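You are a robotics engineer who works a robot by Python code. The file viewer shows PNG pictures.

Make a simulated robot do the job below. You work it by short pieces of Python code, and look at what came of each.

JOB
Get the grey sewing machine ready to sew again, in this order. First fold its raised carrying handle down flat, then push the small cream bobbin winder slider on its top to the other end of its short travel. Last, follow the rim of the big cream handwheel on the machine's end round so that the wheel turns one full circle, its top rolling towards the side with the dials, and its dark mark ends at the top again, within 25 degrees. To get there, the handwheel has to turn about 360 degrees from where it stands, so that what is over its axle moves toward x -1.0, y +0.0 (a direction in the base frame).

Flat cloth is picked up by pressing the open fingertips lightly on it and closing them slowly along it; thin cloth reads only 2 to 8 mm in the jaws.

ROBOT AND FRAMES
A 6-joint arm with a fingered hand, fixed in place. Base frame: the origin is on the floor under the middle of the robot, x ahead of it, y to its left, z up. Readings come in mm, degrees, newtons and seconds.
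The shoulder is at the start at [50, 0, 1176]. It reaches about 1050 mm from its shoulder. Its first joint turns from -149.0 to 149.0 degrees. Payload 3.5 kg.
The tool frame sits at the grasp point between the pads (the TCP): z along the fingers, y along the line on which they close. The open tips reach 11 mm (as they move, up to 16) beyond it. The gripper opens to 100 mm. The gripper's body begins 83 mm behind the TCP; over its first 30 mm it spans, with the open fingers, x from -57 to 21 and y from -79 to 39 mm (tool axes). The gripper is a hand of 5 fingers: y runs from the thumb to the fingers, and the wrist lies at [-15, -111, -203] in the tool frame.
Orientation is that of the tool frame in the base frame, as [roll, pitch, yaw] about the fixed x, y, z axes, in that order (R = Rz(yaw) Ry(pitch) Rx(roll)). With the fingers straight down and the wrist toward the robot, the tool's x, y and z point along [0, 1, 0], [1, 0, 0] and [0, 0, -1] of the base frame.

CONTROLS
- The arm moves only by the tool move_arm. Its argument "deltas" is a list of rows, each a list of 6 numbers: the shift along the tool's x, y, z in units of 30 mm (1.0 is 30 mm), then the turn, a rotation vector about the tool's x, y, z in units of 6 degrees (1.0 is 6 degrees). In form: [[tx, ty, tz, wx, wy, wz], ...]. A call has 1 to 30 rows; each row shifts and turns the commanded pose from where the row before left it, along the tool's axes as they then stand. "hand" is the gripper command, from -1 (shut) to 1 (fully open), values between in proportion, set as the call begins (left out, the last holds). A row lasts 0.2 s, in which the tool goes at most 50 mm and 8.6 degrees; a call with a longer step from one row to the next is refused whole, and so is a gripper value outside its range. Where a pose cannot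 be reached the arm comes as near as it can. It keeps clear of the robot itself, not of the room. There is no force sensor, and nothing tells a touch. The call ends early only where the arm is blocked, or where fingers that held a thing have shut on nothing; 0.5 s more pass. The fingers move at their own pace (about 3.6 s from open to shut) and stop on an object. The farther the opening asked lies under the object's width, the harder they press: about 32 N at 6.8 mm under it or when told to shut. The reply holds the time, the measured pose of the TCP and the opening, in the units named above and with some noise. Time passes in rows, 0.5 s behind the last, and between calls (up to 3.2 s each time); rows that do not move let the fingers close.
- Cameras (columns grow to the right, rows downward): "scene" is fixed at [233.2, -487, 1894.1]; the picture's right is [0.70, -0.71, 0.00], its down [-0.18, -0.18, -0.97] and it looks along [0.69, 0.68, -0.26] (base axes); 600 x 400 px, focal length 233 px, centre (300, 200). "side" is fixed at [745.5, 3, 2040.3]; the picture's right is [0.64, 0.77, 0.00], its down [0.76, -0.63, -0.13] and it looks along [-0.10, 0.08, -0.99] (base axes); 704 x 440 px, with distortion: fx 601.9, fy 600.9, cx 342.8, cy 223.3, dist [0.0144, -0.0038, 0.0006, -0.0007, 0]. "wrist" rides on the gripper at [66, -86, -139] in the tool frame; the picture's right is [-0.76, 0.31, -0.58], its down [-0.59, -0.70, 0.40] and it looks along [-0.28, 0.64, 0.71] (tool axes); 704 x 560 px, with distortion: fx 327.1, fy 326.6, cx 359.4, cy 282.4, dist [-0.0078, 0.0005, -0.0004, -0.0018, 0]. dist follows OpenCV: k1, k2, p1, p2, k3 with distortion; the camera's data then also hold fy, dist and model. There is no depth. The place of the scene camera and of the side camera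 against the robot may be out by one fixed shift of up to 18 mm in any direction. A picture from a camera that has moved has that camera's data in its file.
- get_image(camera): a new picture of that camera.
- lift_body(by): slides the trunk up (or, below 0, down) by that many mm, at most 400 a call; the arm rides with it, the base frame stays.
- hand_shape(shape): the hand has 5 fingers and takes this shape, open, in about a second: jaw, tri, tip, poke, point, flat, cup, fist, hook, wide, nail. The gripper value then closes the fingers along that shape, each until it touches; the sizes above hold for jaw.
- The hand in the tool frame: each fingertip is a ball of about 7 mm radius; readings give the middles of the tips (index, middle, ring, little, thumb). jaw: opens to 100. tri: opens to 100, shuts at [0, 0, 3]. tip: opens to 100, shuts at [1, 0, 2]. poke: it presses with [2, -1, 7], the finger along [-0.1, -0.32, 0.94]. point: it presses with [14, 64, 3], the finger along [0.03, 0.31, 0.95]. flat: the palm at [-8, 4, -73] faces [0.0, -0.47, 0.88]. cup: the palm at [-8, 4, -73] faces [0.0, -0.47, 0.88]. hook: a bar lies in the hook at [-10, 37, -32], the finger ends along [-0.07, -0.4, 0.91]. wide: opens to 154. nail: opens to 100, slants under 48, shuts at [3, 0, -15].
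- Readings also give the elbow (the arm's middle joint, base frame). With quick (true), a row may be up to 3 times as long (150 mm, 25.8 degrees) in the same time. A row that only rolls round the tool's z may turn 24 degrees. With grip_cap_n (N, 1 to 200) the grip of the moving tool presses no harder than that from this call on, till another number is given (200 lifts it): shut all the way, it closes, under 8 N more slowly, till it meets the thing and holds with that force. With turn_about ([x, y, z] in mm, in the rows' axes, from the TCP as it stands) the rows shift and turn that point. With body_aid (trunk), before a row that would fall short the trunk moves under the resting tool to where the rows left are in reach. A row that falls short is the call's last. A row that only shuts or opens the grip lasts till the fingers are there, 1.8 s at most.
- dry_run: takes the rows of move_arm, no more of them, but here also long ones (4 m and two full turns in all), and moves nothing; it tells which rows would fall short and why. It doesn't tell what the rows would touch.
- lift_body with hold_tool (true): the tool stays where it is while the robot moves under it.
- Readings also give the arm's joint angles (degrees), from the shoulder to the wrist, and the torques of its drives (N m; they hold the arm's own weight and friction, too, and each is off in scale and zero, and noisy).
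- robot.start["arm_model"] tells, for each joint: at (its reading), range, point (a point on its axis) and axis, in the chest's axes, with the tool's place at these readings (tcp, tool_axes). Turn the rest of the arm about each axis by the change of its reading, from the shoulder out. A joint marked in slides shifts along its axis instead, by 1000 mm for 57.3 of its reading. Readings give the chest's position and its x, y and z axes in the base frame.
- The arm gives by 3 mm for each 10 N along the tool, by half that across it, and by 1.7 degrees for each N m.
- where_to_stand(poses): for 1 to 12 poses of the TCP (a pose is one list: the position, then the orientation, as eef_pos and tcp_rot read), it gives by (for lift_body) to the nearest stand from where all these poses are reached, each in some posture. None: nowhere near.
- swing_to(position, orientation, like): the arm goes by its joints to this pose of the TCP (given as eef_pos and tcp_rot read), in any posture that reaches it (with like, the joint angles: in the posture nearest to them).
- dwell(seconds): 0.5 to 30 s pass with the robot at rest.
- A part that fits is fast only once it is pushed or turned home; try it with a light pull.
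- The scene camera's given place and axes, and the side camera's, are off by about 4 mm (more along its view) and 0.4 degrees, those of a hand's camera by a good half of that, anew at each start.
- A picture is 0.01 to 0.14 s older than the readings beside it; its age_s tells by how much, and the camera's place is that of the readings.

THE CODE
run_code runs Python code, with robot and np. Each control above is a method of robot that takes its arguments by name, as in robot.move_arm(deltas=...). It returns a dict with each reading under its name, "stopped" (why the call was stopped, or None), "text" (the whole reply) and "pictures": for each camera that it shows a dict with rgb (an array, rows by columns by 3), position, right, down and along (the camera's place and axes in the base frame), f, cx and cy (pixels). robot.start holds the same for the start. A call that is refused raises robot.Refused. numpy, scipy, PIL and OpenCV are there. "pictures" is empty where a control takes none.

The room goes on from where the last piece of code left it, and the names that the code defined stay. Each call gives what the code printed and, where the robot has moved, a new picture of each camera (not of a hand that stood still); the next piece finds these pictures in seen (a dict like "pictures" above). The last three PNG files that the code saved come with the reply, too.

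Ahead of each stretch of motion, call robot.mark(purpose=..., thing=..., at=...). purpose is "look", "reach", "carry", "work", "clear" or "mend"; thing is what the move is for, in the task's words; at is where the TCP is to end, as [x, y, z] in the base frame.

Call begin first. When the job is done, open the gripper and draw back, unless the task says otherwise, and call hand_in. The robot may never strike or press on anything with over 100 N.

Request:
begin()

```text
The code runs in /workdir/runs/start0.
clock: 0.0
eef_pos: [594.9, 165.4, 1371.4]
tcp_rot: [-180.0, 0.2, 90.0]
gripper_width: 99.8
shape: jaw
fingertips: [[5.9, 55.3, -0.7], [-10.3, 57.5, 3.6], [-27.4, 56.7, -0.5], [-43.4, 54.0, -20.9], [0.0, -57.9, 2.7]]
joint angles: [-19.0, 130.9, 0.0, 7.4, -11.3, -95.3, 14.3]
joint torques: [0.05, 13.59, -0.38, 18.46, -0.16, 0.94, 0.08]
elbow: [415.9, 127.7, 1508.6]
trunk travel left (down, up): [-671.0, 39.0]
chest position: [-0.9, 1.3, 1176.2]
chest axes: [[1.0, -0.0004, 0.0008], [0.0004, 1.0, -0.001], [-0.0008, 0.001, 1.0]]
at 0 s; pictures: scene, wrist, side
```

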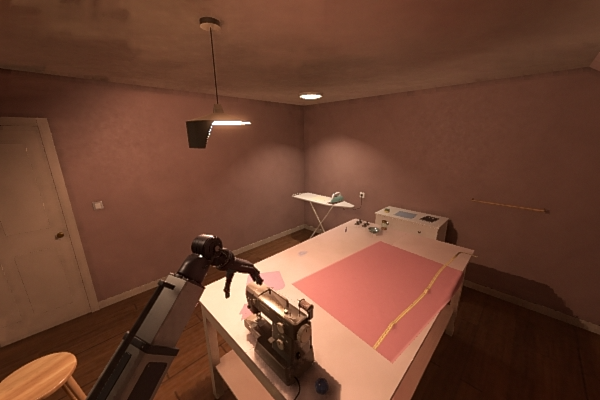

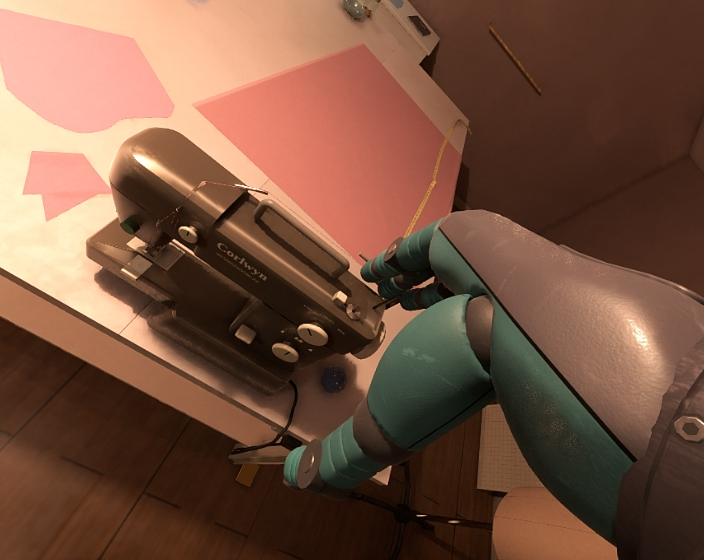

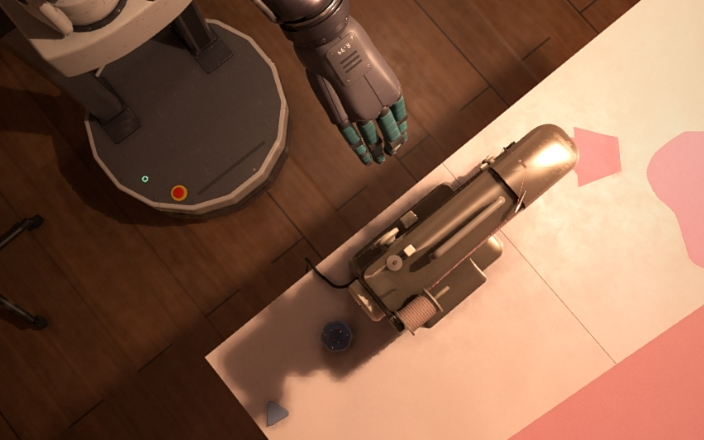

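```python
import numpy as np, cv2, json
from PIL import Image
s=robot.start
print(s.keys())
for k,v in s.items():
    if k not in('pictures',): print(k,v)
for c,p in s['pictures'].items():
    print(c,{k:(v if k!='rgb' else v.shape) for k,v in p.items()})
P0=s['pictures']
def crop(p,x0,y0,x1,y1,sc,name,gamma=0.75,grid=20):
    im=p['rgb'] if isinstance(p,dict) else p
    im=np.asarray(im)[y0:y1,x0:x1]
    im=(255*(im/255.)**gamma).astype(np.uint8)
    im=cv2.resize(im,None,fx=sc,fy=sc,interpolation=cv2.INTER_CUBIC)
    im=np.ascontiguousarray(im)
    if grid:
        for x in range((x0//grid+1)*grid,x1,grid):
            X=int((x-x0+0.5)*sc); cv2.line(im,(X,0),(X,8),(0,255,255),1); cv2.putText(im,str(x),(X-12,20),0,0.4,(0,255,255),1)
        for y in range((y0//grid+1)*grid,y1,grid):
            Y=int((y-y0+0.5)*sc); cv2.line(im,(0,Y),(8,Y),(0,255,255),1); cv2.putText(im,str(y),(10,Y+4),0,0.4,(0,255,255),1)
    Image.fromarray(im).save(name)
    return im
crop(P0['side'],330,110,600,350,4,'a.png')
crop(P0['wrist'],180,170,420,400,4,'b.png')
crop(P0['scene'],225,265,345,400,7,'c.png')
```

```text
dict_keys(['stopped', 'text', 'clock', 'eef_pos', 'tcp_rot', 'gripper_width', 'shape', 'fingertips', 'joint angles', 'joint torques', 'elbow', 'trunk travel left (down, up)', 'chest position', 'chest axes', 'pictures', 'arm_model'])
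stopped None
text clock: 0.0
eef_pos: [594.9, 165.4, 1371.4]
tcp_rot: [-180.0, 0.2, 90.0]
gripper_width: 99.8
shape: jaw
fingertips: [[5.9, 55.3, -0.7], [-10.3, 57.5, 3.6], [-27.4, 56.7, -0.5], [-43.4, 54.0, -20.9], [0.0, -57.9, 2.7]]
joint angles: [-19.0, 130.9, 0.0, 7.4, -11.3, -95.3, 14.3]
joint torques: [0.05, 13.59, -0.38, 18.46, -0.16, 0.94, 0.08]
elbow: [415.9, 127.7, 1508.6]
trunk travel left (down, up): [-671.0, 39.0]
chest position: [-0.9, 1.3, 1176.2]
chest axes: [[1.0, -0.0004, 0.0008], [0.0004, 1.0, -0.001], [-0.0008, 0.001, 1.0]]
clock 0.0
eef_pos [594.9, 165.4, 1371.4]
tcp_rot [-180.0, 0.2, 90.0]
gripper_width 99.8
shape jaw
fingertips [[5.9, 55.3, -0.7], [-10.3, 57.5, 3.6], [-27.4, 56.7, -0.5], [-43.4, 54.0, -20.9], [0.0, -57.9, 2.7]]
joint angles [-19.0, 130.9, 0.0, 7.4, -11.3, -95.3, 14.3]
joint torques [0.05, 13.59, -0.38, 18.46, -0.16, 0.94, 0.08]
elbow [415.9, 127.7, 1508.6]
trunk travel left (down, up) [-671.0, 39.0]
chest position [-0.9, 1.3, 1176.2]
chest axes [[1.0, -0.0004, 0.0008], [0.0004, 1.0, -0.001], [-0.0008, 0.001, 1.0]]
arm_model {'at': [-18.98, 130.9, 0.0, 7.39, -11.35, -95.33, 14.3], 'range': [[-147.0, 147.0], [38.0, 138.0], [0.0, 0.0], [0.0, 19.0], [-164.0, 164.0], [-115.0, 115.0], [-172.0, 172.0]], 'point': [[50.9, -1.0, -129.7], [51.0, -1.2, 0.3], [308.5, 87.1, 235.9], [415.1, 123.6, 333.4], [415.1, 123.6, 333.4], [486.7, 148.1, 398.8], [525.7, 148.2, 346.9]], 'axis': [[-0.0008, 0.001, -1.0], [0.3252, -0.9457, -0.0012], [0.0, 0.0, 0.0], [0.7153, 0.2451, 0.6544], [0.7153, 0.2451, 0.6544], [0.1971, -0.9692, 0.1476], [0.6011, 0.0006, -0.7991]], 'slides': [False, False, False, True, False, False, False], 'tcp': [597.7, 163.3, 195.8], 'tool_axes': [[0.0003, 1.0, 0.001], [1.0, -0.0003, -0.0009], [-0.0009, 0.001, -1.0]]}
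scene {'position': array([ 233.2, -487. , 1894.1]), 'right': array([ 0.7018, -0.7124,  0.    ]), 'down': array([-0.1839, -0.1811, -0.9661]), 'along': array([ 0.6883,  0.678 , -0.2581]), 'f': 232.7, 'cx': 300.0, 'cy': 200.0, 'age_s': 0.047, 'rgb': (400, 600, 3)}
wrist {'position': array([ 509.1,  233.7, 1510.4]), 'right': array([ 0.3055, -0.7562,  0.5786]), 'down': array([-0.7019, -0.5895, -0.3998]), 'along': array([ 0.6434, -0.284 , -0.7109]), 'f': 327.1, 'cx': 359.4, 'cy': 282.4, 'fy': 326.6, 'dist': array([-0.0078,  0.0005, -0.0004, -0.0018,  0.    ]), 'model': 'radial', 'age_s': 0.051, 'rgb': (560, 704, 3)}
side {'position': array([ 745.5,    3. , 2040.3]), 'right': array([0.6361, 0.7716, 0.    ]), 'down': array([ 0.7649, -0.6306, -0.1314]), 'along': array([-0.1014,  0.0836, -0.9913]), 'f': 601.9, 'cx': 342.8, 'cy': 223.3, 'fy': 600.9, 'dist': array([ 0.0144, -0.0038,  0.0006, -0.0007,  0.    ]), 'model': 'radial', 'age_s': 0.095, 'rgb': (440, 704, 3)}
at 0 s; pictures: a.png, b.png, c.png
```

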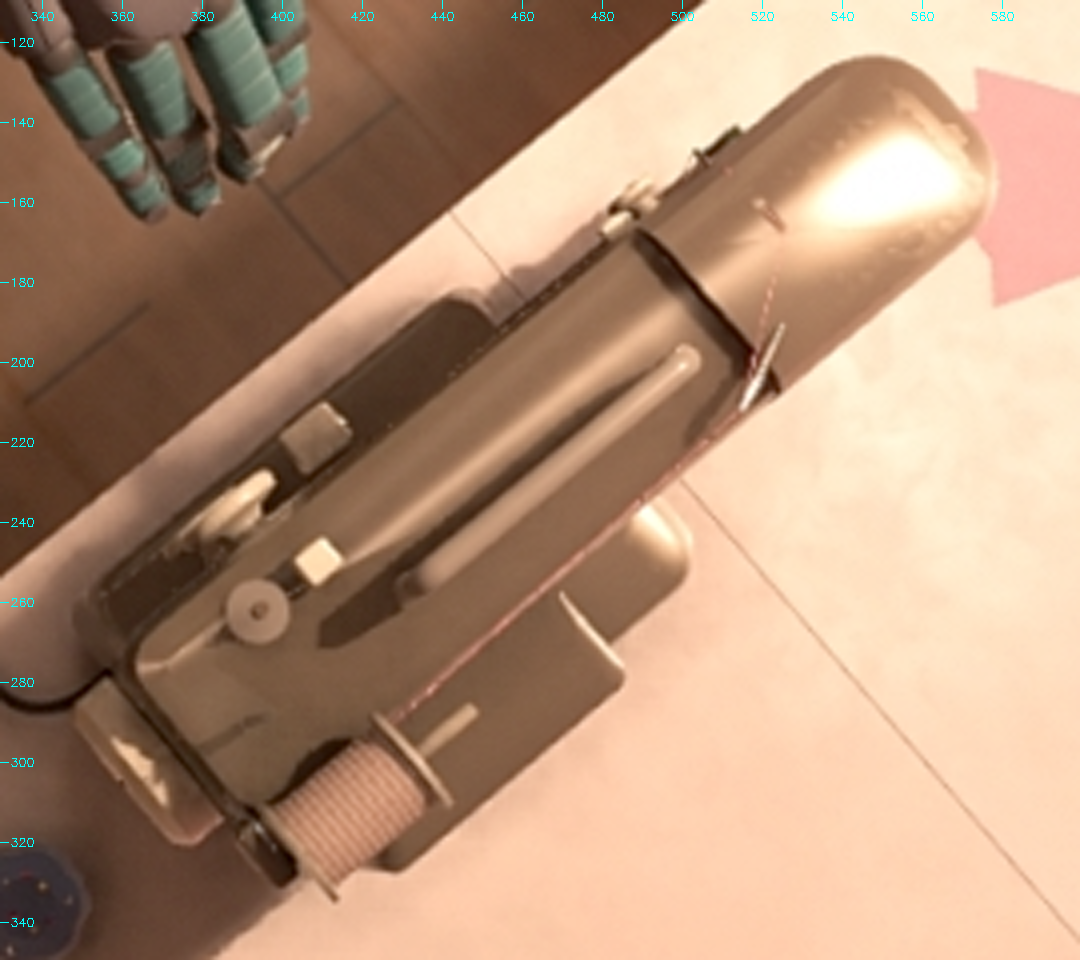

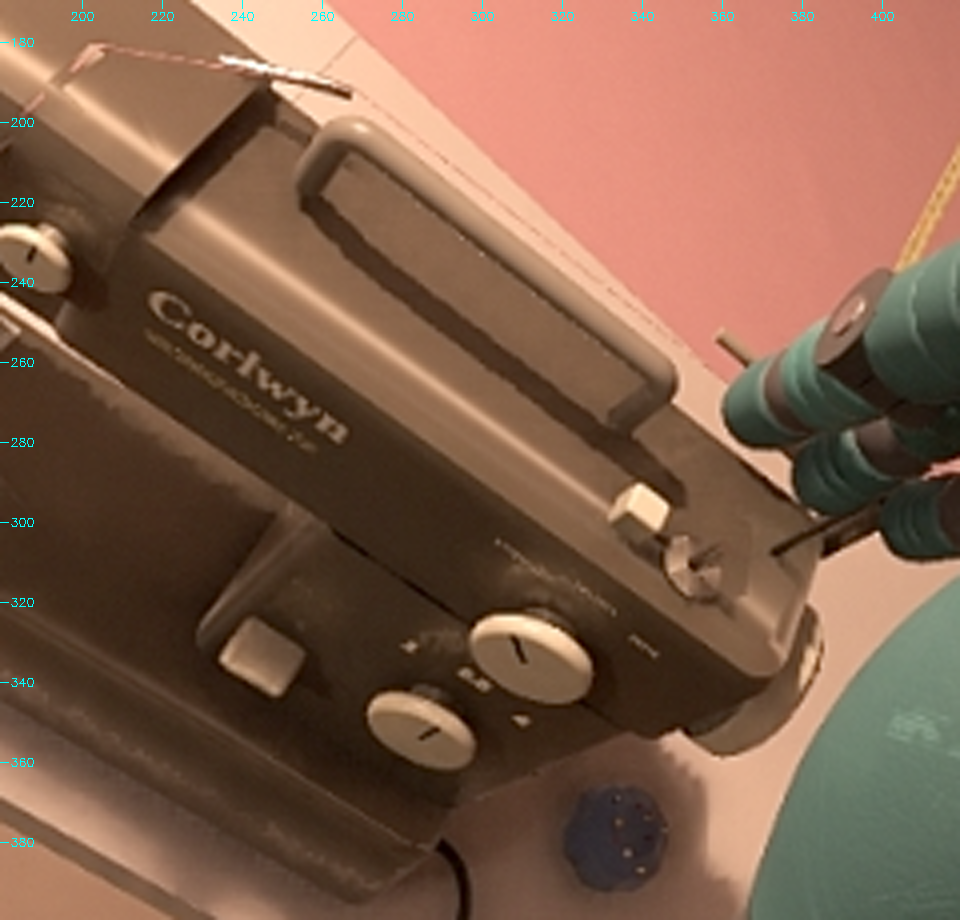

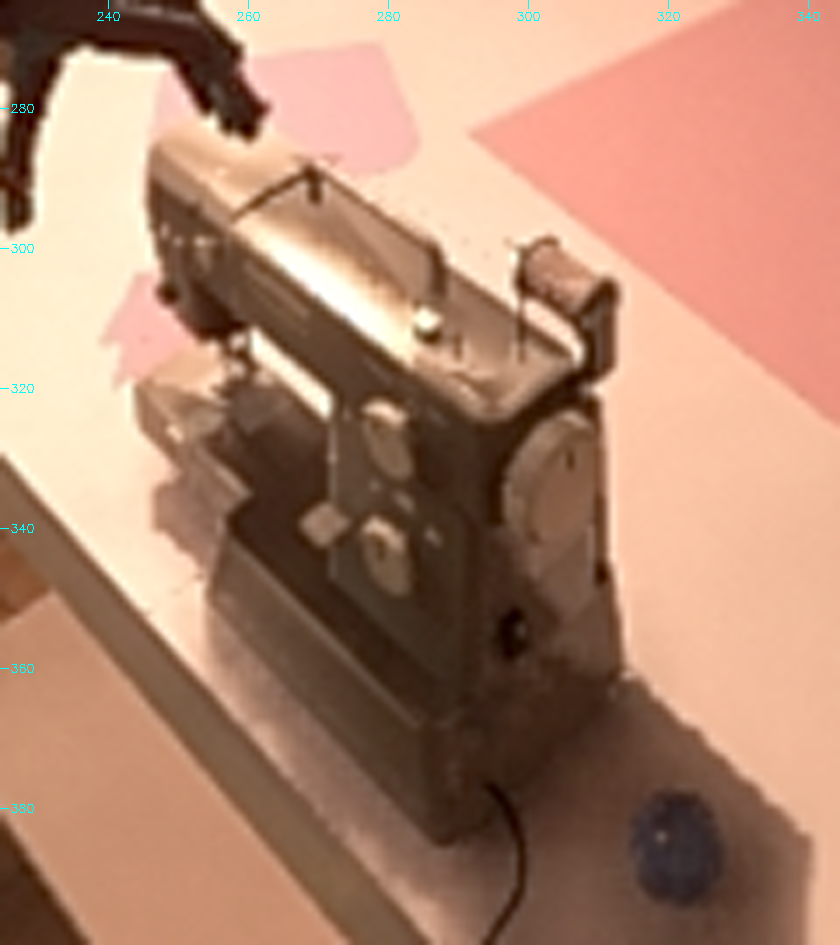

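```python
from scipy.spatial.transform import Rotation as Rot
from scipy.optimize import least_squares
np.set_printoptions(precision=2,suppress=True,linewidth=150)
def KD(p):
    K=np.array([[p['f'],0,p['cx']],[0,p.get('fy',p['f']),p['cy']],[0,0,1.]])
    return K,np.array(p.get('dist',np.zeros(5)),float)
def RC(p): return np.array([p['right'],p['down'],p['along']],float)
def ray(p,uv):
    K,D=KD(p)
    n=cv2.undistortPoints(np.array([[uv]],float),K,D)[0,0]
    d=RC(p).T@np.array([n[0],n[1],1.]); return np.array(p['position'],float),d/np.linalg.norm(d)
def proj(p,X):
    K,D=KD(p); X=np.atleast_2d(np.array(X,float))
    Xc=(X-np.array(p['position']))@RC(p).T
    uv,_=cv2.projectPoints(Xc,np.zeros(3),np.zeros(3),K,D); return uv[:,0,:]
def tri(obs):
    A=np.zeros((3,3));b=np.zeros(3)
    for p,uv in obs:
        o,d=ray(p,uv);M=np.eye(3)-np.outer(d,d);A+=M;b+=M@o
    X=np.linalg.solve(A,b)
    r=least_squares(lambda X:np.concatenate([proj(p,X)[0]-uv for p,uv in obs]),X)
    return r.x,r.fun
def onplane(p,uv,ax,val):
    o,d=ray(p,uv); return o+d*(val-o[ax])/d[ax]
S,W,C=P0['side'],P0['wrist'],P0['scene']
sa=lambda X,Y:(S,np.array([330+X/4-.5,110+Y/4-.5]))
wa=lambda X,Y:(W,np.array([180+X/4-.5,170+Y/4-.5]))
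ca=lambda X,Y:(C,np.array([225+X/7-.5,265+Y/7-.5]))
pts={'slider':[sa(318,561),wa(645,503),ca(427,318)],
'bobbin base':[sa(258,611),wa(696,567)],
'handle +y top':[sa(686,360),wa(350,130),ca(313,172)],
'handle -y top':[sa(428,577),wa(662,378),ca(438,250)],
'handle -y foot':[sa(410,585),wa(620,420)],
'pincushion':[sa(28,903),wa(616,838),ca(677,848)],
'thread guide':[sa(778,222),wa(100,48)],
'spool pin tip':[sa(474,710),wa(720,336)],
'pin foot':[sa(262,718),wa(775,552),ca(521,360)],
'lever':[sa(315,437),wa(262,655),ca(324,524)],
}
for k,o in pts.items():
    print(k,*tri(o)); 
    if len(o)>2: print('   2:',*tri(o[:2]))
crop(S,335,230,455,345,9,'a.png',grid=10)
crop(W,310,250,410,370,9,'b.png',grid=10)
crop(C,275,290,325,355,16,'c.png',grid=5)
```

```text
slider [ 750.02  124.29 1204.4 ] [ 3.06 -0.06  1.86  1.5  -3.36  3.1 ]
   2: [ 749.4   124.41 1202.93] [ 2.72 -0.36  0.97  2.25]
bobbin base [ 748.96   96.94 1193.42] [ 1.87 -0.14  0.65  1.58]
handle +y top [ 775.51  260.21 1227.63] [ 0.76  0.15  0.63  0.2  -2.78  1.37]
   2: [ 774.87  260.37 1227.63] [ 0.54 -0.28  0.23  0.42]
handle -y top [ 776.9   144.97 1225.38] [ 1.79  0.16  1.31  0.67 -3.45  2.77]
   2: [ 776.17  145.23 1224.53] [ 1.48 -0.32  0.57  1.25]
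handle -y foot [ 775.33  143.2  1197.69] [ 1.49 -0.3   0.58  1.28]
pincushion [786.96 -40.16 921.8 ] [ 2.5   0.52  2.32  0.93 -3.72  2.64]
   2: [786.09 -40.76 915.24] [1.96 0.17 0.73 2.04]
thread guide [ 758.91  323.   1209.77] [ 0.08 -0.06  0.03  0.06]
spool pin tip [ 821.11  129.5  1210.84] [ 1.12 -0.26  0.48  1.04]
pin foot [ 777.95   72.2  1192.19] [ 0.65  0.33  0.95 -0.36 -2.93  2.67]
   2: [ 777.34   72.29 1190.74] [ 0.33 -0.02  0.12  0.3 ]
lever [ 710.    178.38 1051.73] [ 2.53 -0.17  1.69  1.11 -3.33  2.04]
   2: [ 709.42  178.62 1049.33] [ 2.25 -0.32  0.79  1.82]
at 0 s; pictures: a.png, b.png, c.png
```

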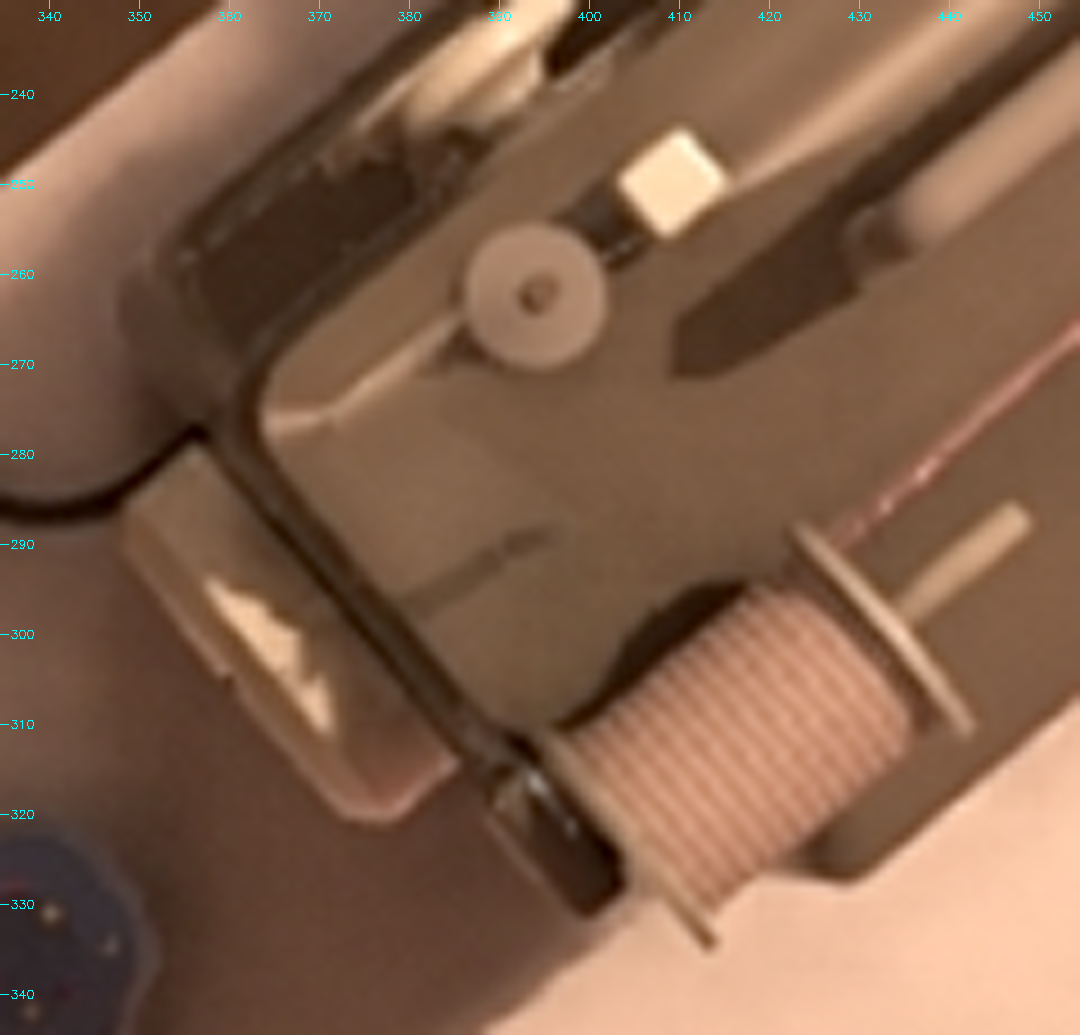

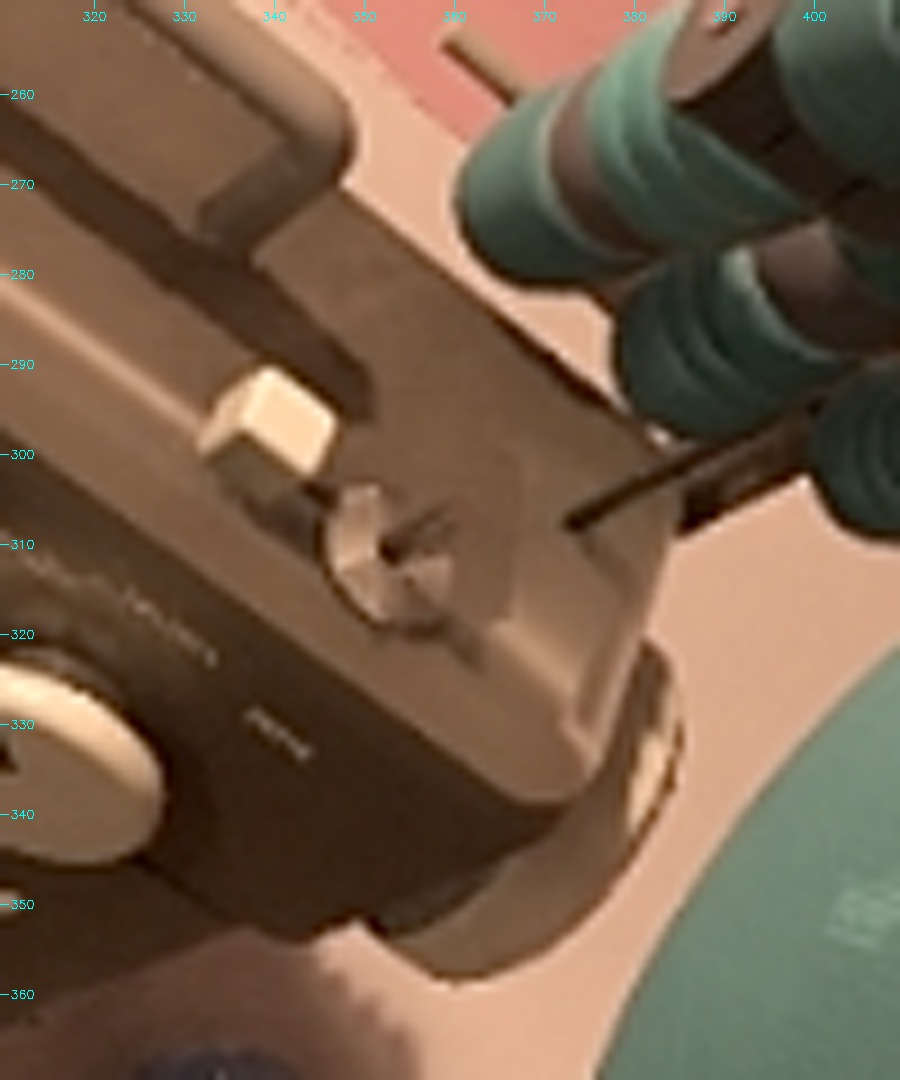

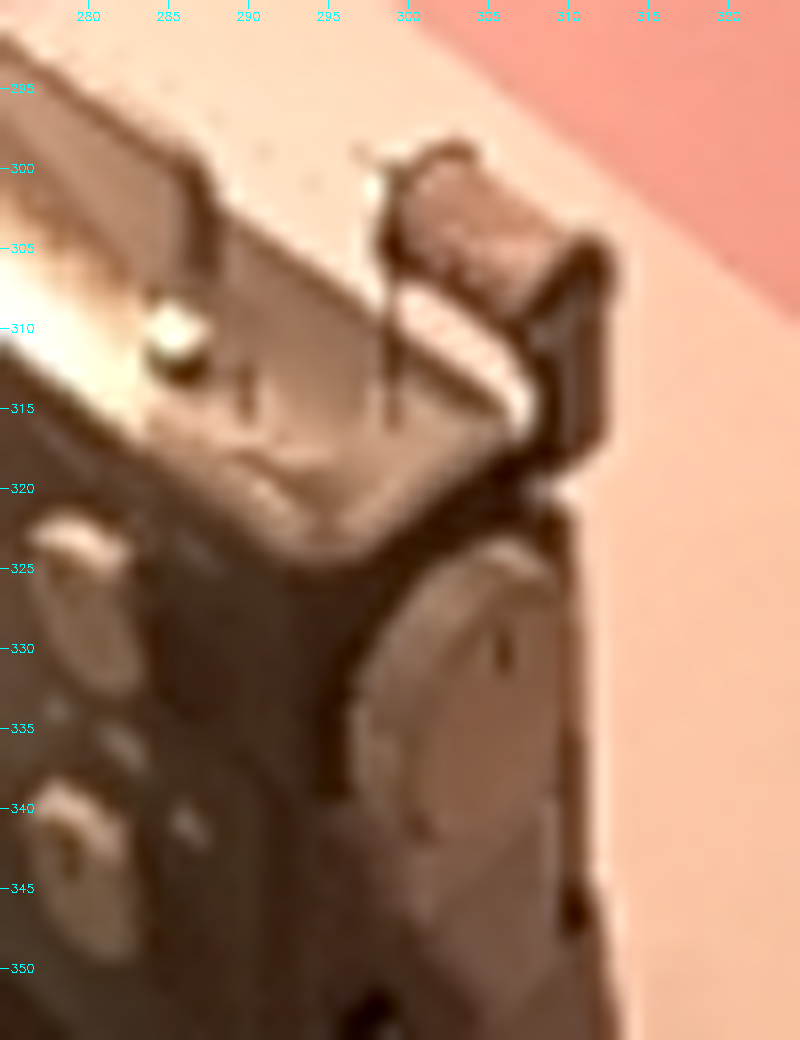

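```python
def RT(r): return Rot.from_euler('xyz',r['tcp_rot'],degrees=True).as_matrix(),np.array(r['eef_pos'],float)
def tips(r):
    R,t=RT(r); return np.array(r['fingertips'])@R.T+t
def show(p,box,sc,name,X=None,rad=None,gamma=0.75,grid=10,lines=None):
    x0,y0,x1,y1=box
    im=crop(p,x0,y0,x1,y1,sc,name,gamma,grid)
    if X is not None:
        X=np.atleast_2d(X)
        for x,uv in zip(X,proj(p,X)):
            c=(int((uv[0]-x0+.5)*sc),int((uv[1]-y0+.5)*sc))
            cv2.circle(im,c,2,(255,0,0),-1)
            if rad:
                z=(x-p['position'])@p['along']; cv2.circle(im,c,int(rad*p['f']/z*sc),(255,255,0),1)
    if lines is not None:
        for L in lines:
            uv=proj(p,L); q=((uv-[x0,y0]+.5)*sc).astype(np.int32)
            cv2.polylines(im,[q],False,(0,255,0),1,cv2.LINE_AA)
    Image.fromarray(im).save(name)
T=tips(s);print(T)
show(S,(320,80,430,180),9,'a.png',T,7)
show(W,(260,220,480,520),4,'b.png',T,7)
show(C,(205,250,285,310),12,'c.png',T,7)
```

```text
[[ 650.2   171.3  1372.08]
 [ 652.4   155.09 1367.84]
 [ 651.6   138.   1372.  ]
 [ 648.9   122.07 1392.45]
 [ 537.    165.39 1368.7 ]]
at 0 s; pictures: a.png, b.png, c.png
```

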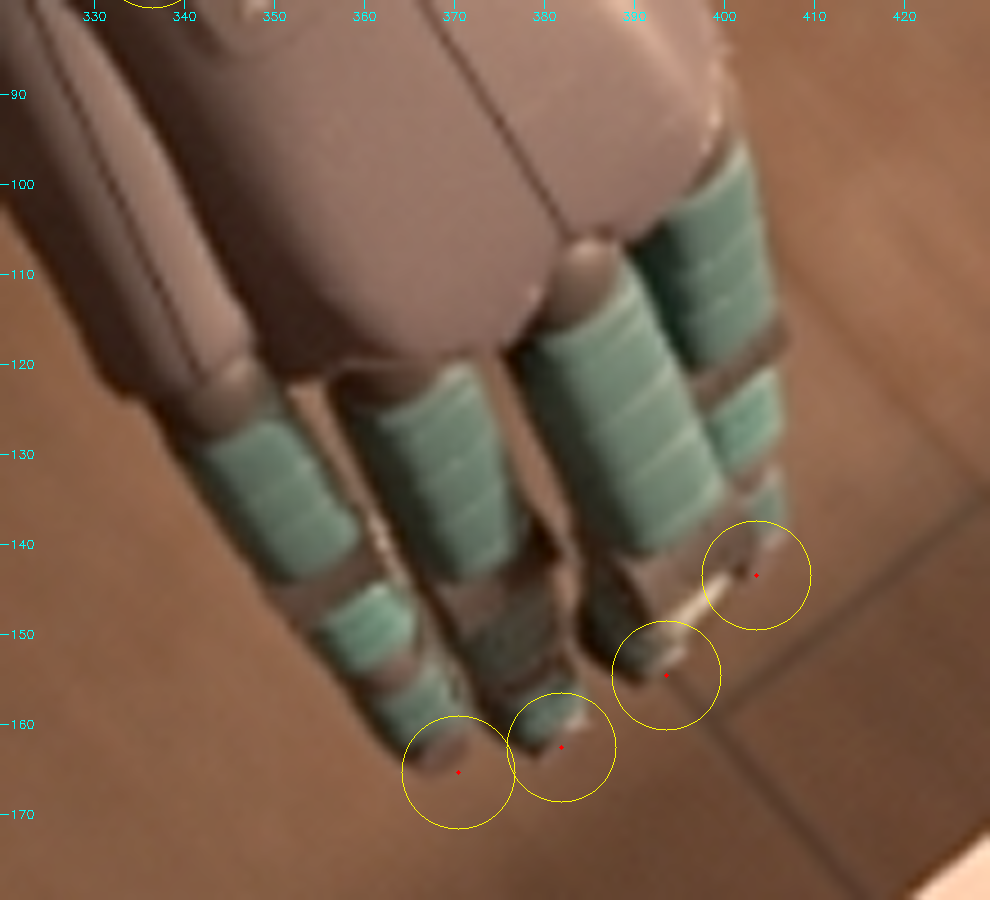

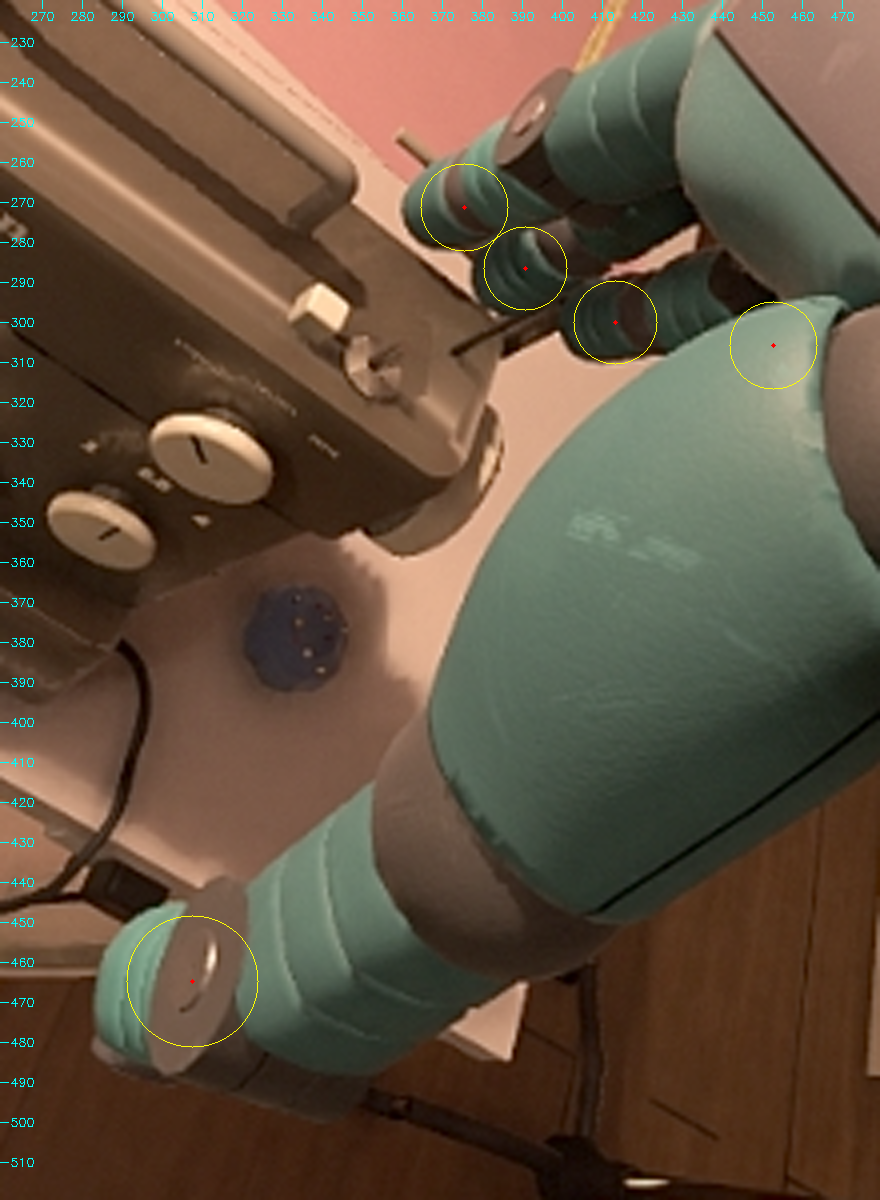

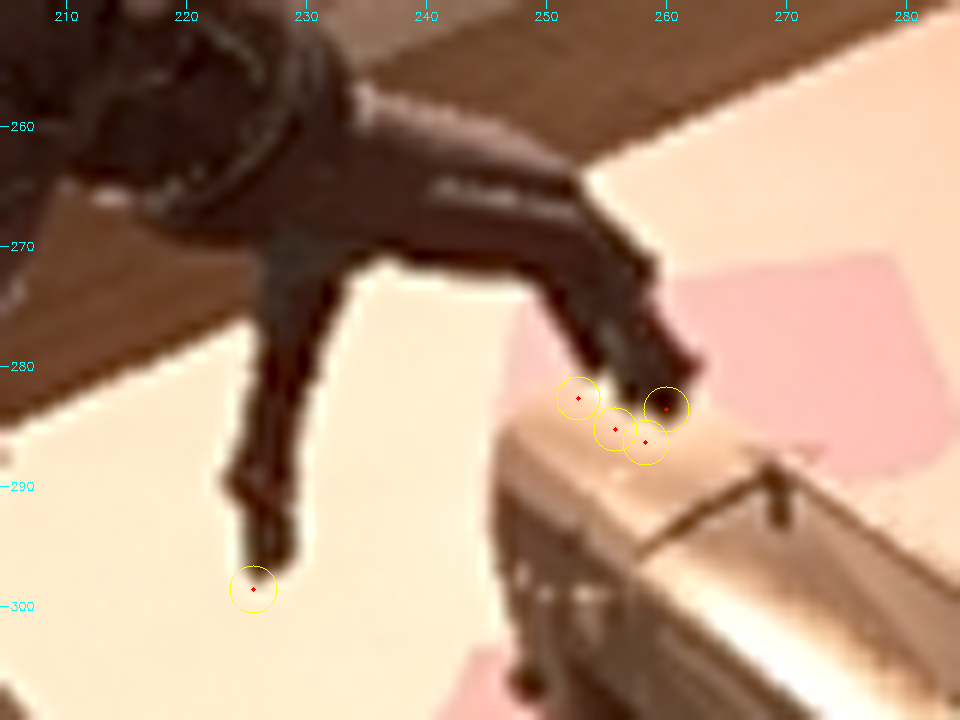

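```python
def grab(cam,n=4):
    ps=[robot.get_image(camera=cam)['pictures'][cam] for _ in range(n)]
    p=dict(ps[-1]); p['rgb']=np.clip(np.mean([q['rgb'].astype(float) for q in ps],0)+.5,0,255).astype(np.uint8)
    for k in('position','right','down','along'): p[k]=np.mean([q[k] for q in ps],0)
    return p
S0=grab('side',6);W0=grab('wrist',6);C0=grab('scene',6)
print(W0['position'],W0['along'])
show(W0,(225,175,295,245),14,'a.png')
show(W0,(315,250,385,325),14,'b.png')
show(S0,(380,230,450,285),16,'c.png')
```

```text
[ 509.1  233.7 1510.4] [ 0.64 -0.28 -0.71]
at 0 s; pictures: a.png, b.png, c.png
```

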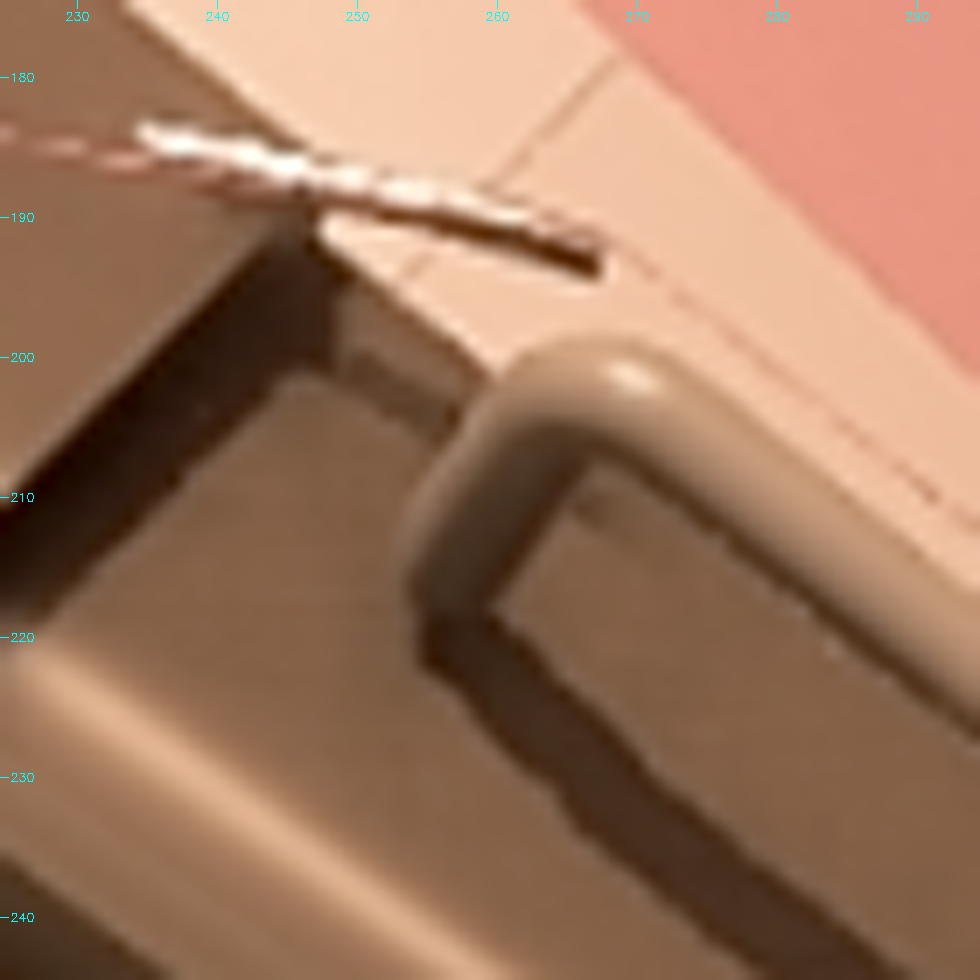

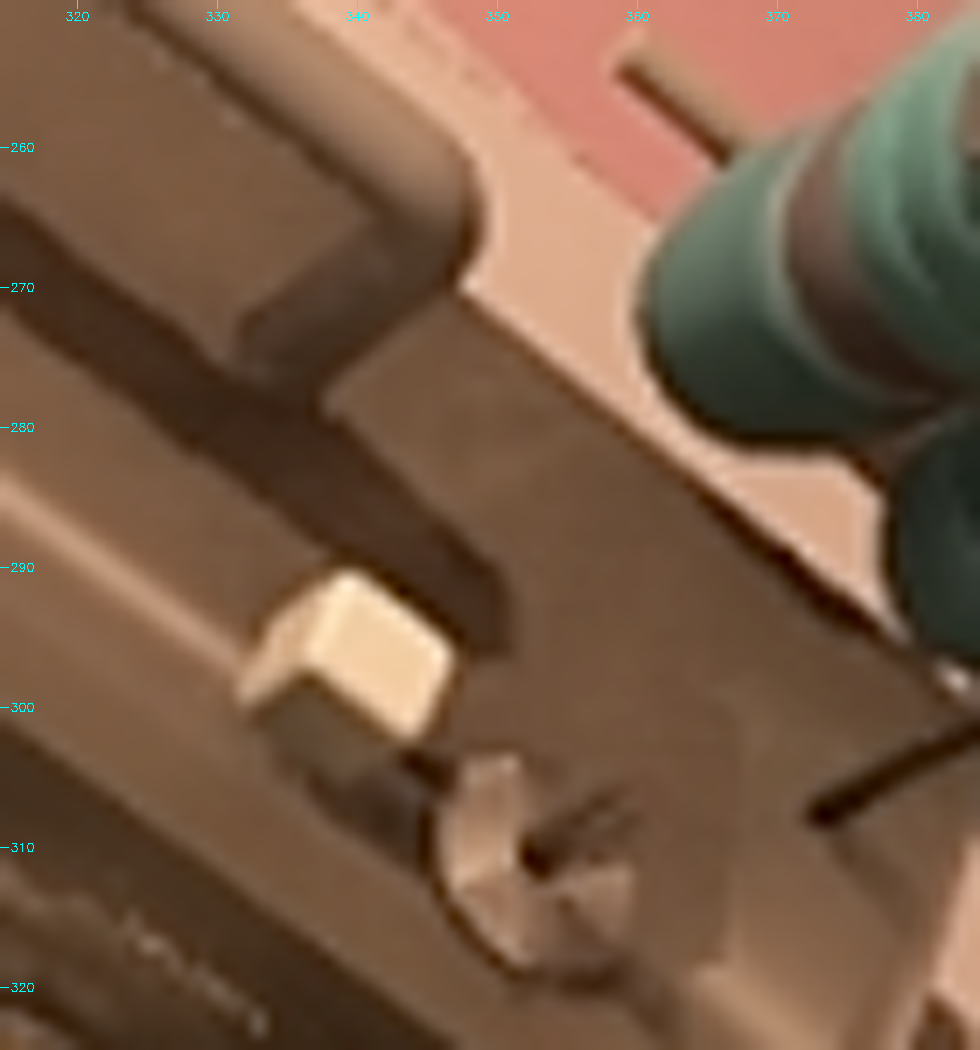

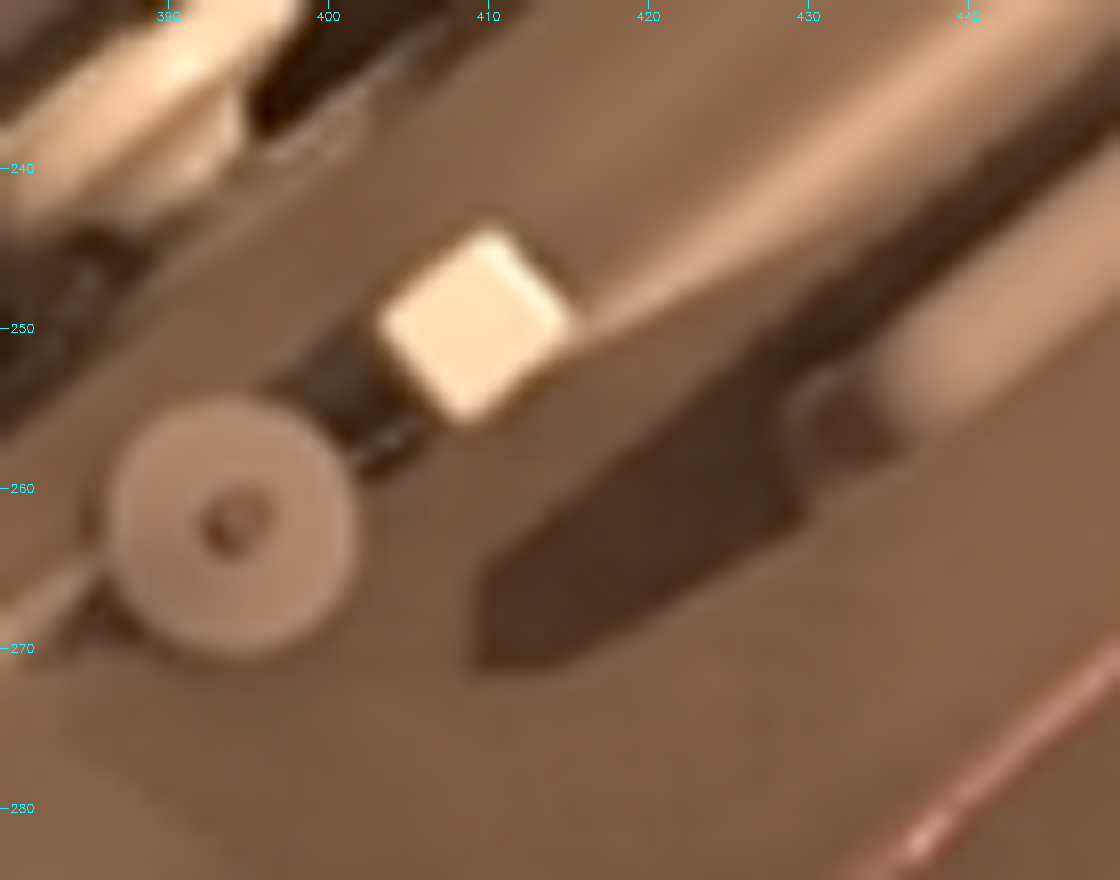

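```python
def adj(p,v):
    q=dict(p); R=Rot.from_rotvec(np.radians(v[3:6])).as_matrix()
    q['position']=np.array(p['position'])+v[:3]
    for k in('right','down','along'): q[k]=R@p[k]
    return q
def px(x0,y0,sc): return lambda X,Y:np.array([x0+X/sc-.5,y0+Y/sc-.5])
s4=px(330,110,4);w4=px(180,170,4);c7=px(225,265,7);s16=px(380,230,16);wA=px(225,175,14);wB=px(315,250,14);s9=px(335,230,9);c16=px(275,290,16)
cams={'S':S0,'C':C0,'W0':W0}
OBS={'sl':{'S':s16(476,326),'W0':wB(380,655),'C':c16(176,322)},
'sl_a':{'S':s16(492,224),'W0':wB(306,668)},'sl_b':{'S':s16(576,325),'W0':wB(348,568)},'sl_c':{'S':s16(464,430),'W0':wB(457,655)},'sl_d':{'S':s16(376,322),'W0':wB(414,742)},
'bob':{'S':s16(232,528),'W0':wB(537,868)},
'h+':{'S':s4(686,360),'W0':w4(350,135)},
'h-':{'S':s4(428,577),'W0':w4(662,378),'C':c16(190,175)},
'pinc':{'S':s4(28,903),'W0':w4(616,838),'C':c7(677,848)},
'spooltip':{'S':s9(1018,515),'W0':wB(632,60),'C':c16(358,152)},
'guide1':{'S':s4(783,326),'W0':wA(138,132)},
'guide2':{'S':s4(743,408),'W0':wA(600,255)},
'lever':{'S':s4(315,437),'W0':w4(262,655),'C':c7(324,524)},
}
KNOWN=[('S',T[2],np.array([379.3,157.5]),1.2),('S',T[3],np.array([366.5,160]),1.2),('S',T[1],np.array([390,149.8]),1.2),('C',T[4],np.array([227,295.3]),.7),('C',T[3],np.array([261.3,280.3]),.8)]
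def bundle(verbose=True):
    names=list(OBS); X0=np.concatenate([tri([(cams[c],uv) for c,uv in OBS[n].items()])[0] for n in names])
    wn=[c for c in cams if c[0]=='W']
    npar=3+12+6+6*len(wn)
    def mk(v):
        out={'S':adj(cams['S'],np.r_[v[:3]+v[3:6],v[6:9]]),'C':adj(cams['C'],np.r_[v[:3]+v[9:12],v[12:15]])}
        for i,c in enumerate(wn):
            Rc=RC(cams[c]).T; e=v[21+6*i:27+6*i]
            out[c]=adj(cams[c],np.r_[Rc@v[15:18],Rc@v[18:21]]+e)
        return out
    sig=np.r_[[9]*3,[3]*3,[.3]*3,[3]*3,[.3]*3,[1.6]*3,[.17]*3,([.5]*3+[.1]*3)*len(wn)]
    def f(v):
        cs=mk(v); X=v[npar:].reshape(-1,3); r=[v[:npar]/sig]
        for c in cs:
            idx=[i for i,n in enumerate(names) if c in OBS[n]]
            if idx: r.append(((proj(cs[c],X[idx])-np.array([OBS[names[i]][c] for i in idx]))/(0.5 if c in('S','C','W0') else 0.8)).ravel())
        for c,Xk,uv,sg in KNOWN: r.append((proj(cs[c],Xk)[0]-uv)/sg)
        return np.concatenate(r)
    r=least_squares(f,np.r_[np.zeros(npar),X0],loss='soft_l1',f_scale=2)
    cs=mk(r.x); X=dict(zip(names,r.x[npar:].reshape(-1,3)))
    if verbose:
        print(r.x[:npar],r.cost)
        for n in names: print(n,X[n],{c:(proj(cs[c],X[n])[0]-uv).round(1).tolist() for c,uv in OBS[n].items()})
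    return cs,X,r.x[:npar]
cs,X,par=bundle()
def ortho(p,ax,val,u,v,sc,name,gamma=.75,step=10):
    # u=(axis,from,to) columns, v=(axis,from,to) rows
    nu=int(abs(u[2]-u[1])*sc);nv=int(abs(v[2]-v[1])*sc)
    U,V=np.meshgrid(np.linspace(u[1],u[2],nu,endpoint=False),np.linspace(v[1],v[2],nv,endpoint=False))
    G=np.zeros((nv,nu,3));G[...,ax]=val;G[...,u[0]]=U;G[...,v[0]]=V
    Xc=(G-p['position'])@RC(p).T; x=Xc[...,0]/Xc[...,2];y=Xc[...,1]/Xc[...,2]
    K,D=KD(p);r2=x*x+y*y;k=1+D[0]*r2+D[1]*r2**2
    xd=x*k+2*D[2]*x*y+D[3]*(r2+2*x*x);yd=y*k+D[2]*(r2+2*y*y)+2*D[3]*x*y
    im=(255*(p['rgb']/255.)**gamma).astype(np.uint8)
    im=cv2.remap(im,(K[0,0]*xd+K[0,2]).astype('f4'),(K[1,1]*yd+K[1,2]).astype('f4'),cv2.INTER_CUBIC)
    if step:
      for a in range(int(np.ceil(min(u[1:])/step))*step,int(max(u[1:])),step):
        Xp=int(abs(a-u[1])*sc);cv2.line(im,(Xp,0),(Xp,8),(0,255,255));cv2.putText(im,str(a),(Xp-12,20),0,.38,(0,255,255))
        for b in range(int(np.ceil(min(v[1:])/step))*step,int(max(v[1:])),step):
            cv2.circle(im,(Xp,int(abs(b-v[1])*sc)),1,(0,255,255),-1)
      for a in range(int(np.ceil(min(v[1:])/step))*step,int(max(v[1:])),step):
        Y=int(abs(a-v[1])*sc);cv2.line(im,(0,Y),(8,Y),(0,255,255));cv2.putText(im,str(a),(10,Y+4),0,.38,(0,255,255))
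    if name: Image.fromarray(im).save(name)
    return im
ortho(cs['S'],2,X['bob'][2],(1,350,0),(0,860,690),3.5,'a.png');
ortho(cs['W0'],2,X['bob'][2]-2,(1,350,0),(0,860,690),3.5,'b.png');
```

```text
[ 0.59  0.57 -8.36  0.67 -0.5   0.25  0.07 -0.38 -0.08 -0.6   0.57 -1.11  0.06  0.55  0.11  0.93 -0.09 -0.28 -0.01  0.09 -0.07  0.01 -0.05  0.07
 -0.04 -0.01  0.  ] 7.750061914004766
sl [ 754.85  122.03 1199.83] {'S': [0.2, -0.1], 'W0': [0.2, 0.0], 'C': [-0.2, 0.5]}
sl_a [ 748.65  128.28 1199.89] {'S': [-0.2, 0.0], 'W0': [-0.1, -0.2]}
sl_b [ 760.23  128.56 1200.04] {'S': [0.1, -0.0], 'W0': [0.0, 0.1]}
sl_c [ 760.93  115.18 1198.75] {'S': [-0.0, 0.0], 'W0': [-0.0, -0.0]}
sl_d [ 749.11  115.58 1199.61] {'S': [0.2, -0.0], 'W0': [0.1, 0.2]}
bob [ 754.7    95.29 1188.42] {'S': [-0.1, 0.0], 'W0': [-0.0, -0.1]}
h+ [ 781.58  259.77 1220.7 ] {'S': [-0.4, 0.2], 'W0': [-0.2, -0.3]}
h- [ 782.02  143.77 1220.78] {'S': [0.0, 0.0], 'W0': [-0.1, 0.1], 'C': [0.1, -0.4]}
pinc [792.21 -41.99 911.42] {'S': [-0.1, 0.1], 'W0': [-0.0, -0.0], 'C': [-0.2, -0.0]}
spooltip [ 826.23  127.97 1208.56] {'S': [-0.1, 0.1], 'W0': [-0.0, -0.2], 'C': [-0.2, 0.2]}
guide1 [ 795.47  302.85 1196.76] {'S': [0.3, -0.2], 'W0': [0.1, 0.2]}
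guide2 [ 807.47  268.36 1207.96] {'S': [-0.1, 0.0], 'W0': [-0.0, -0.1]}
lever [ 715.87  177.58 1040.07] {'S': [0.4, -0.1], 'W0': [0.2, 0.3], 'C': [0.0, 0.1]}
at 0 s; pictures: a.png, b.png
```

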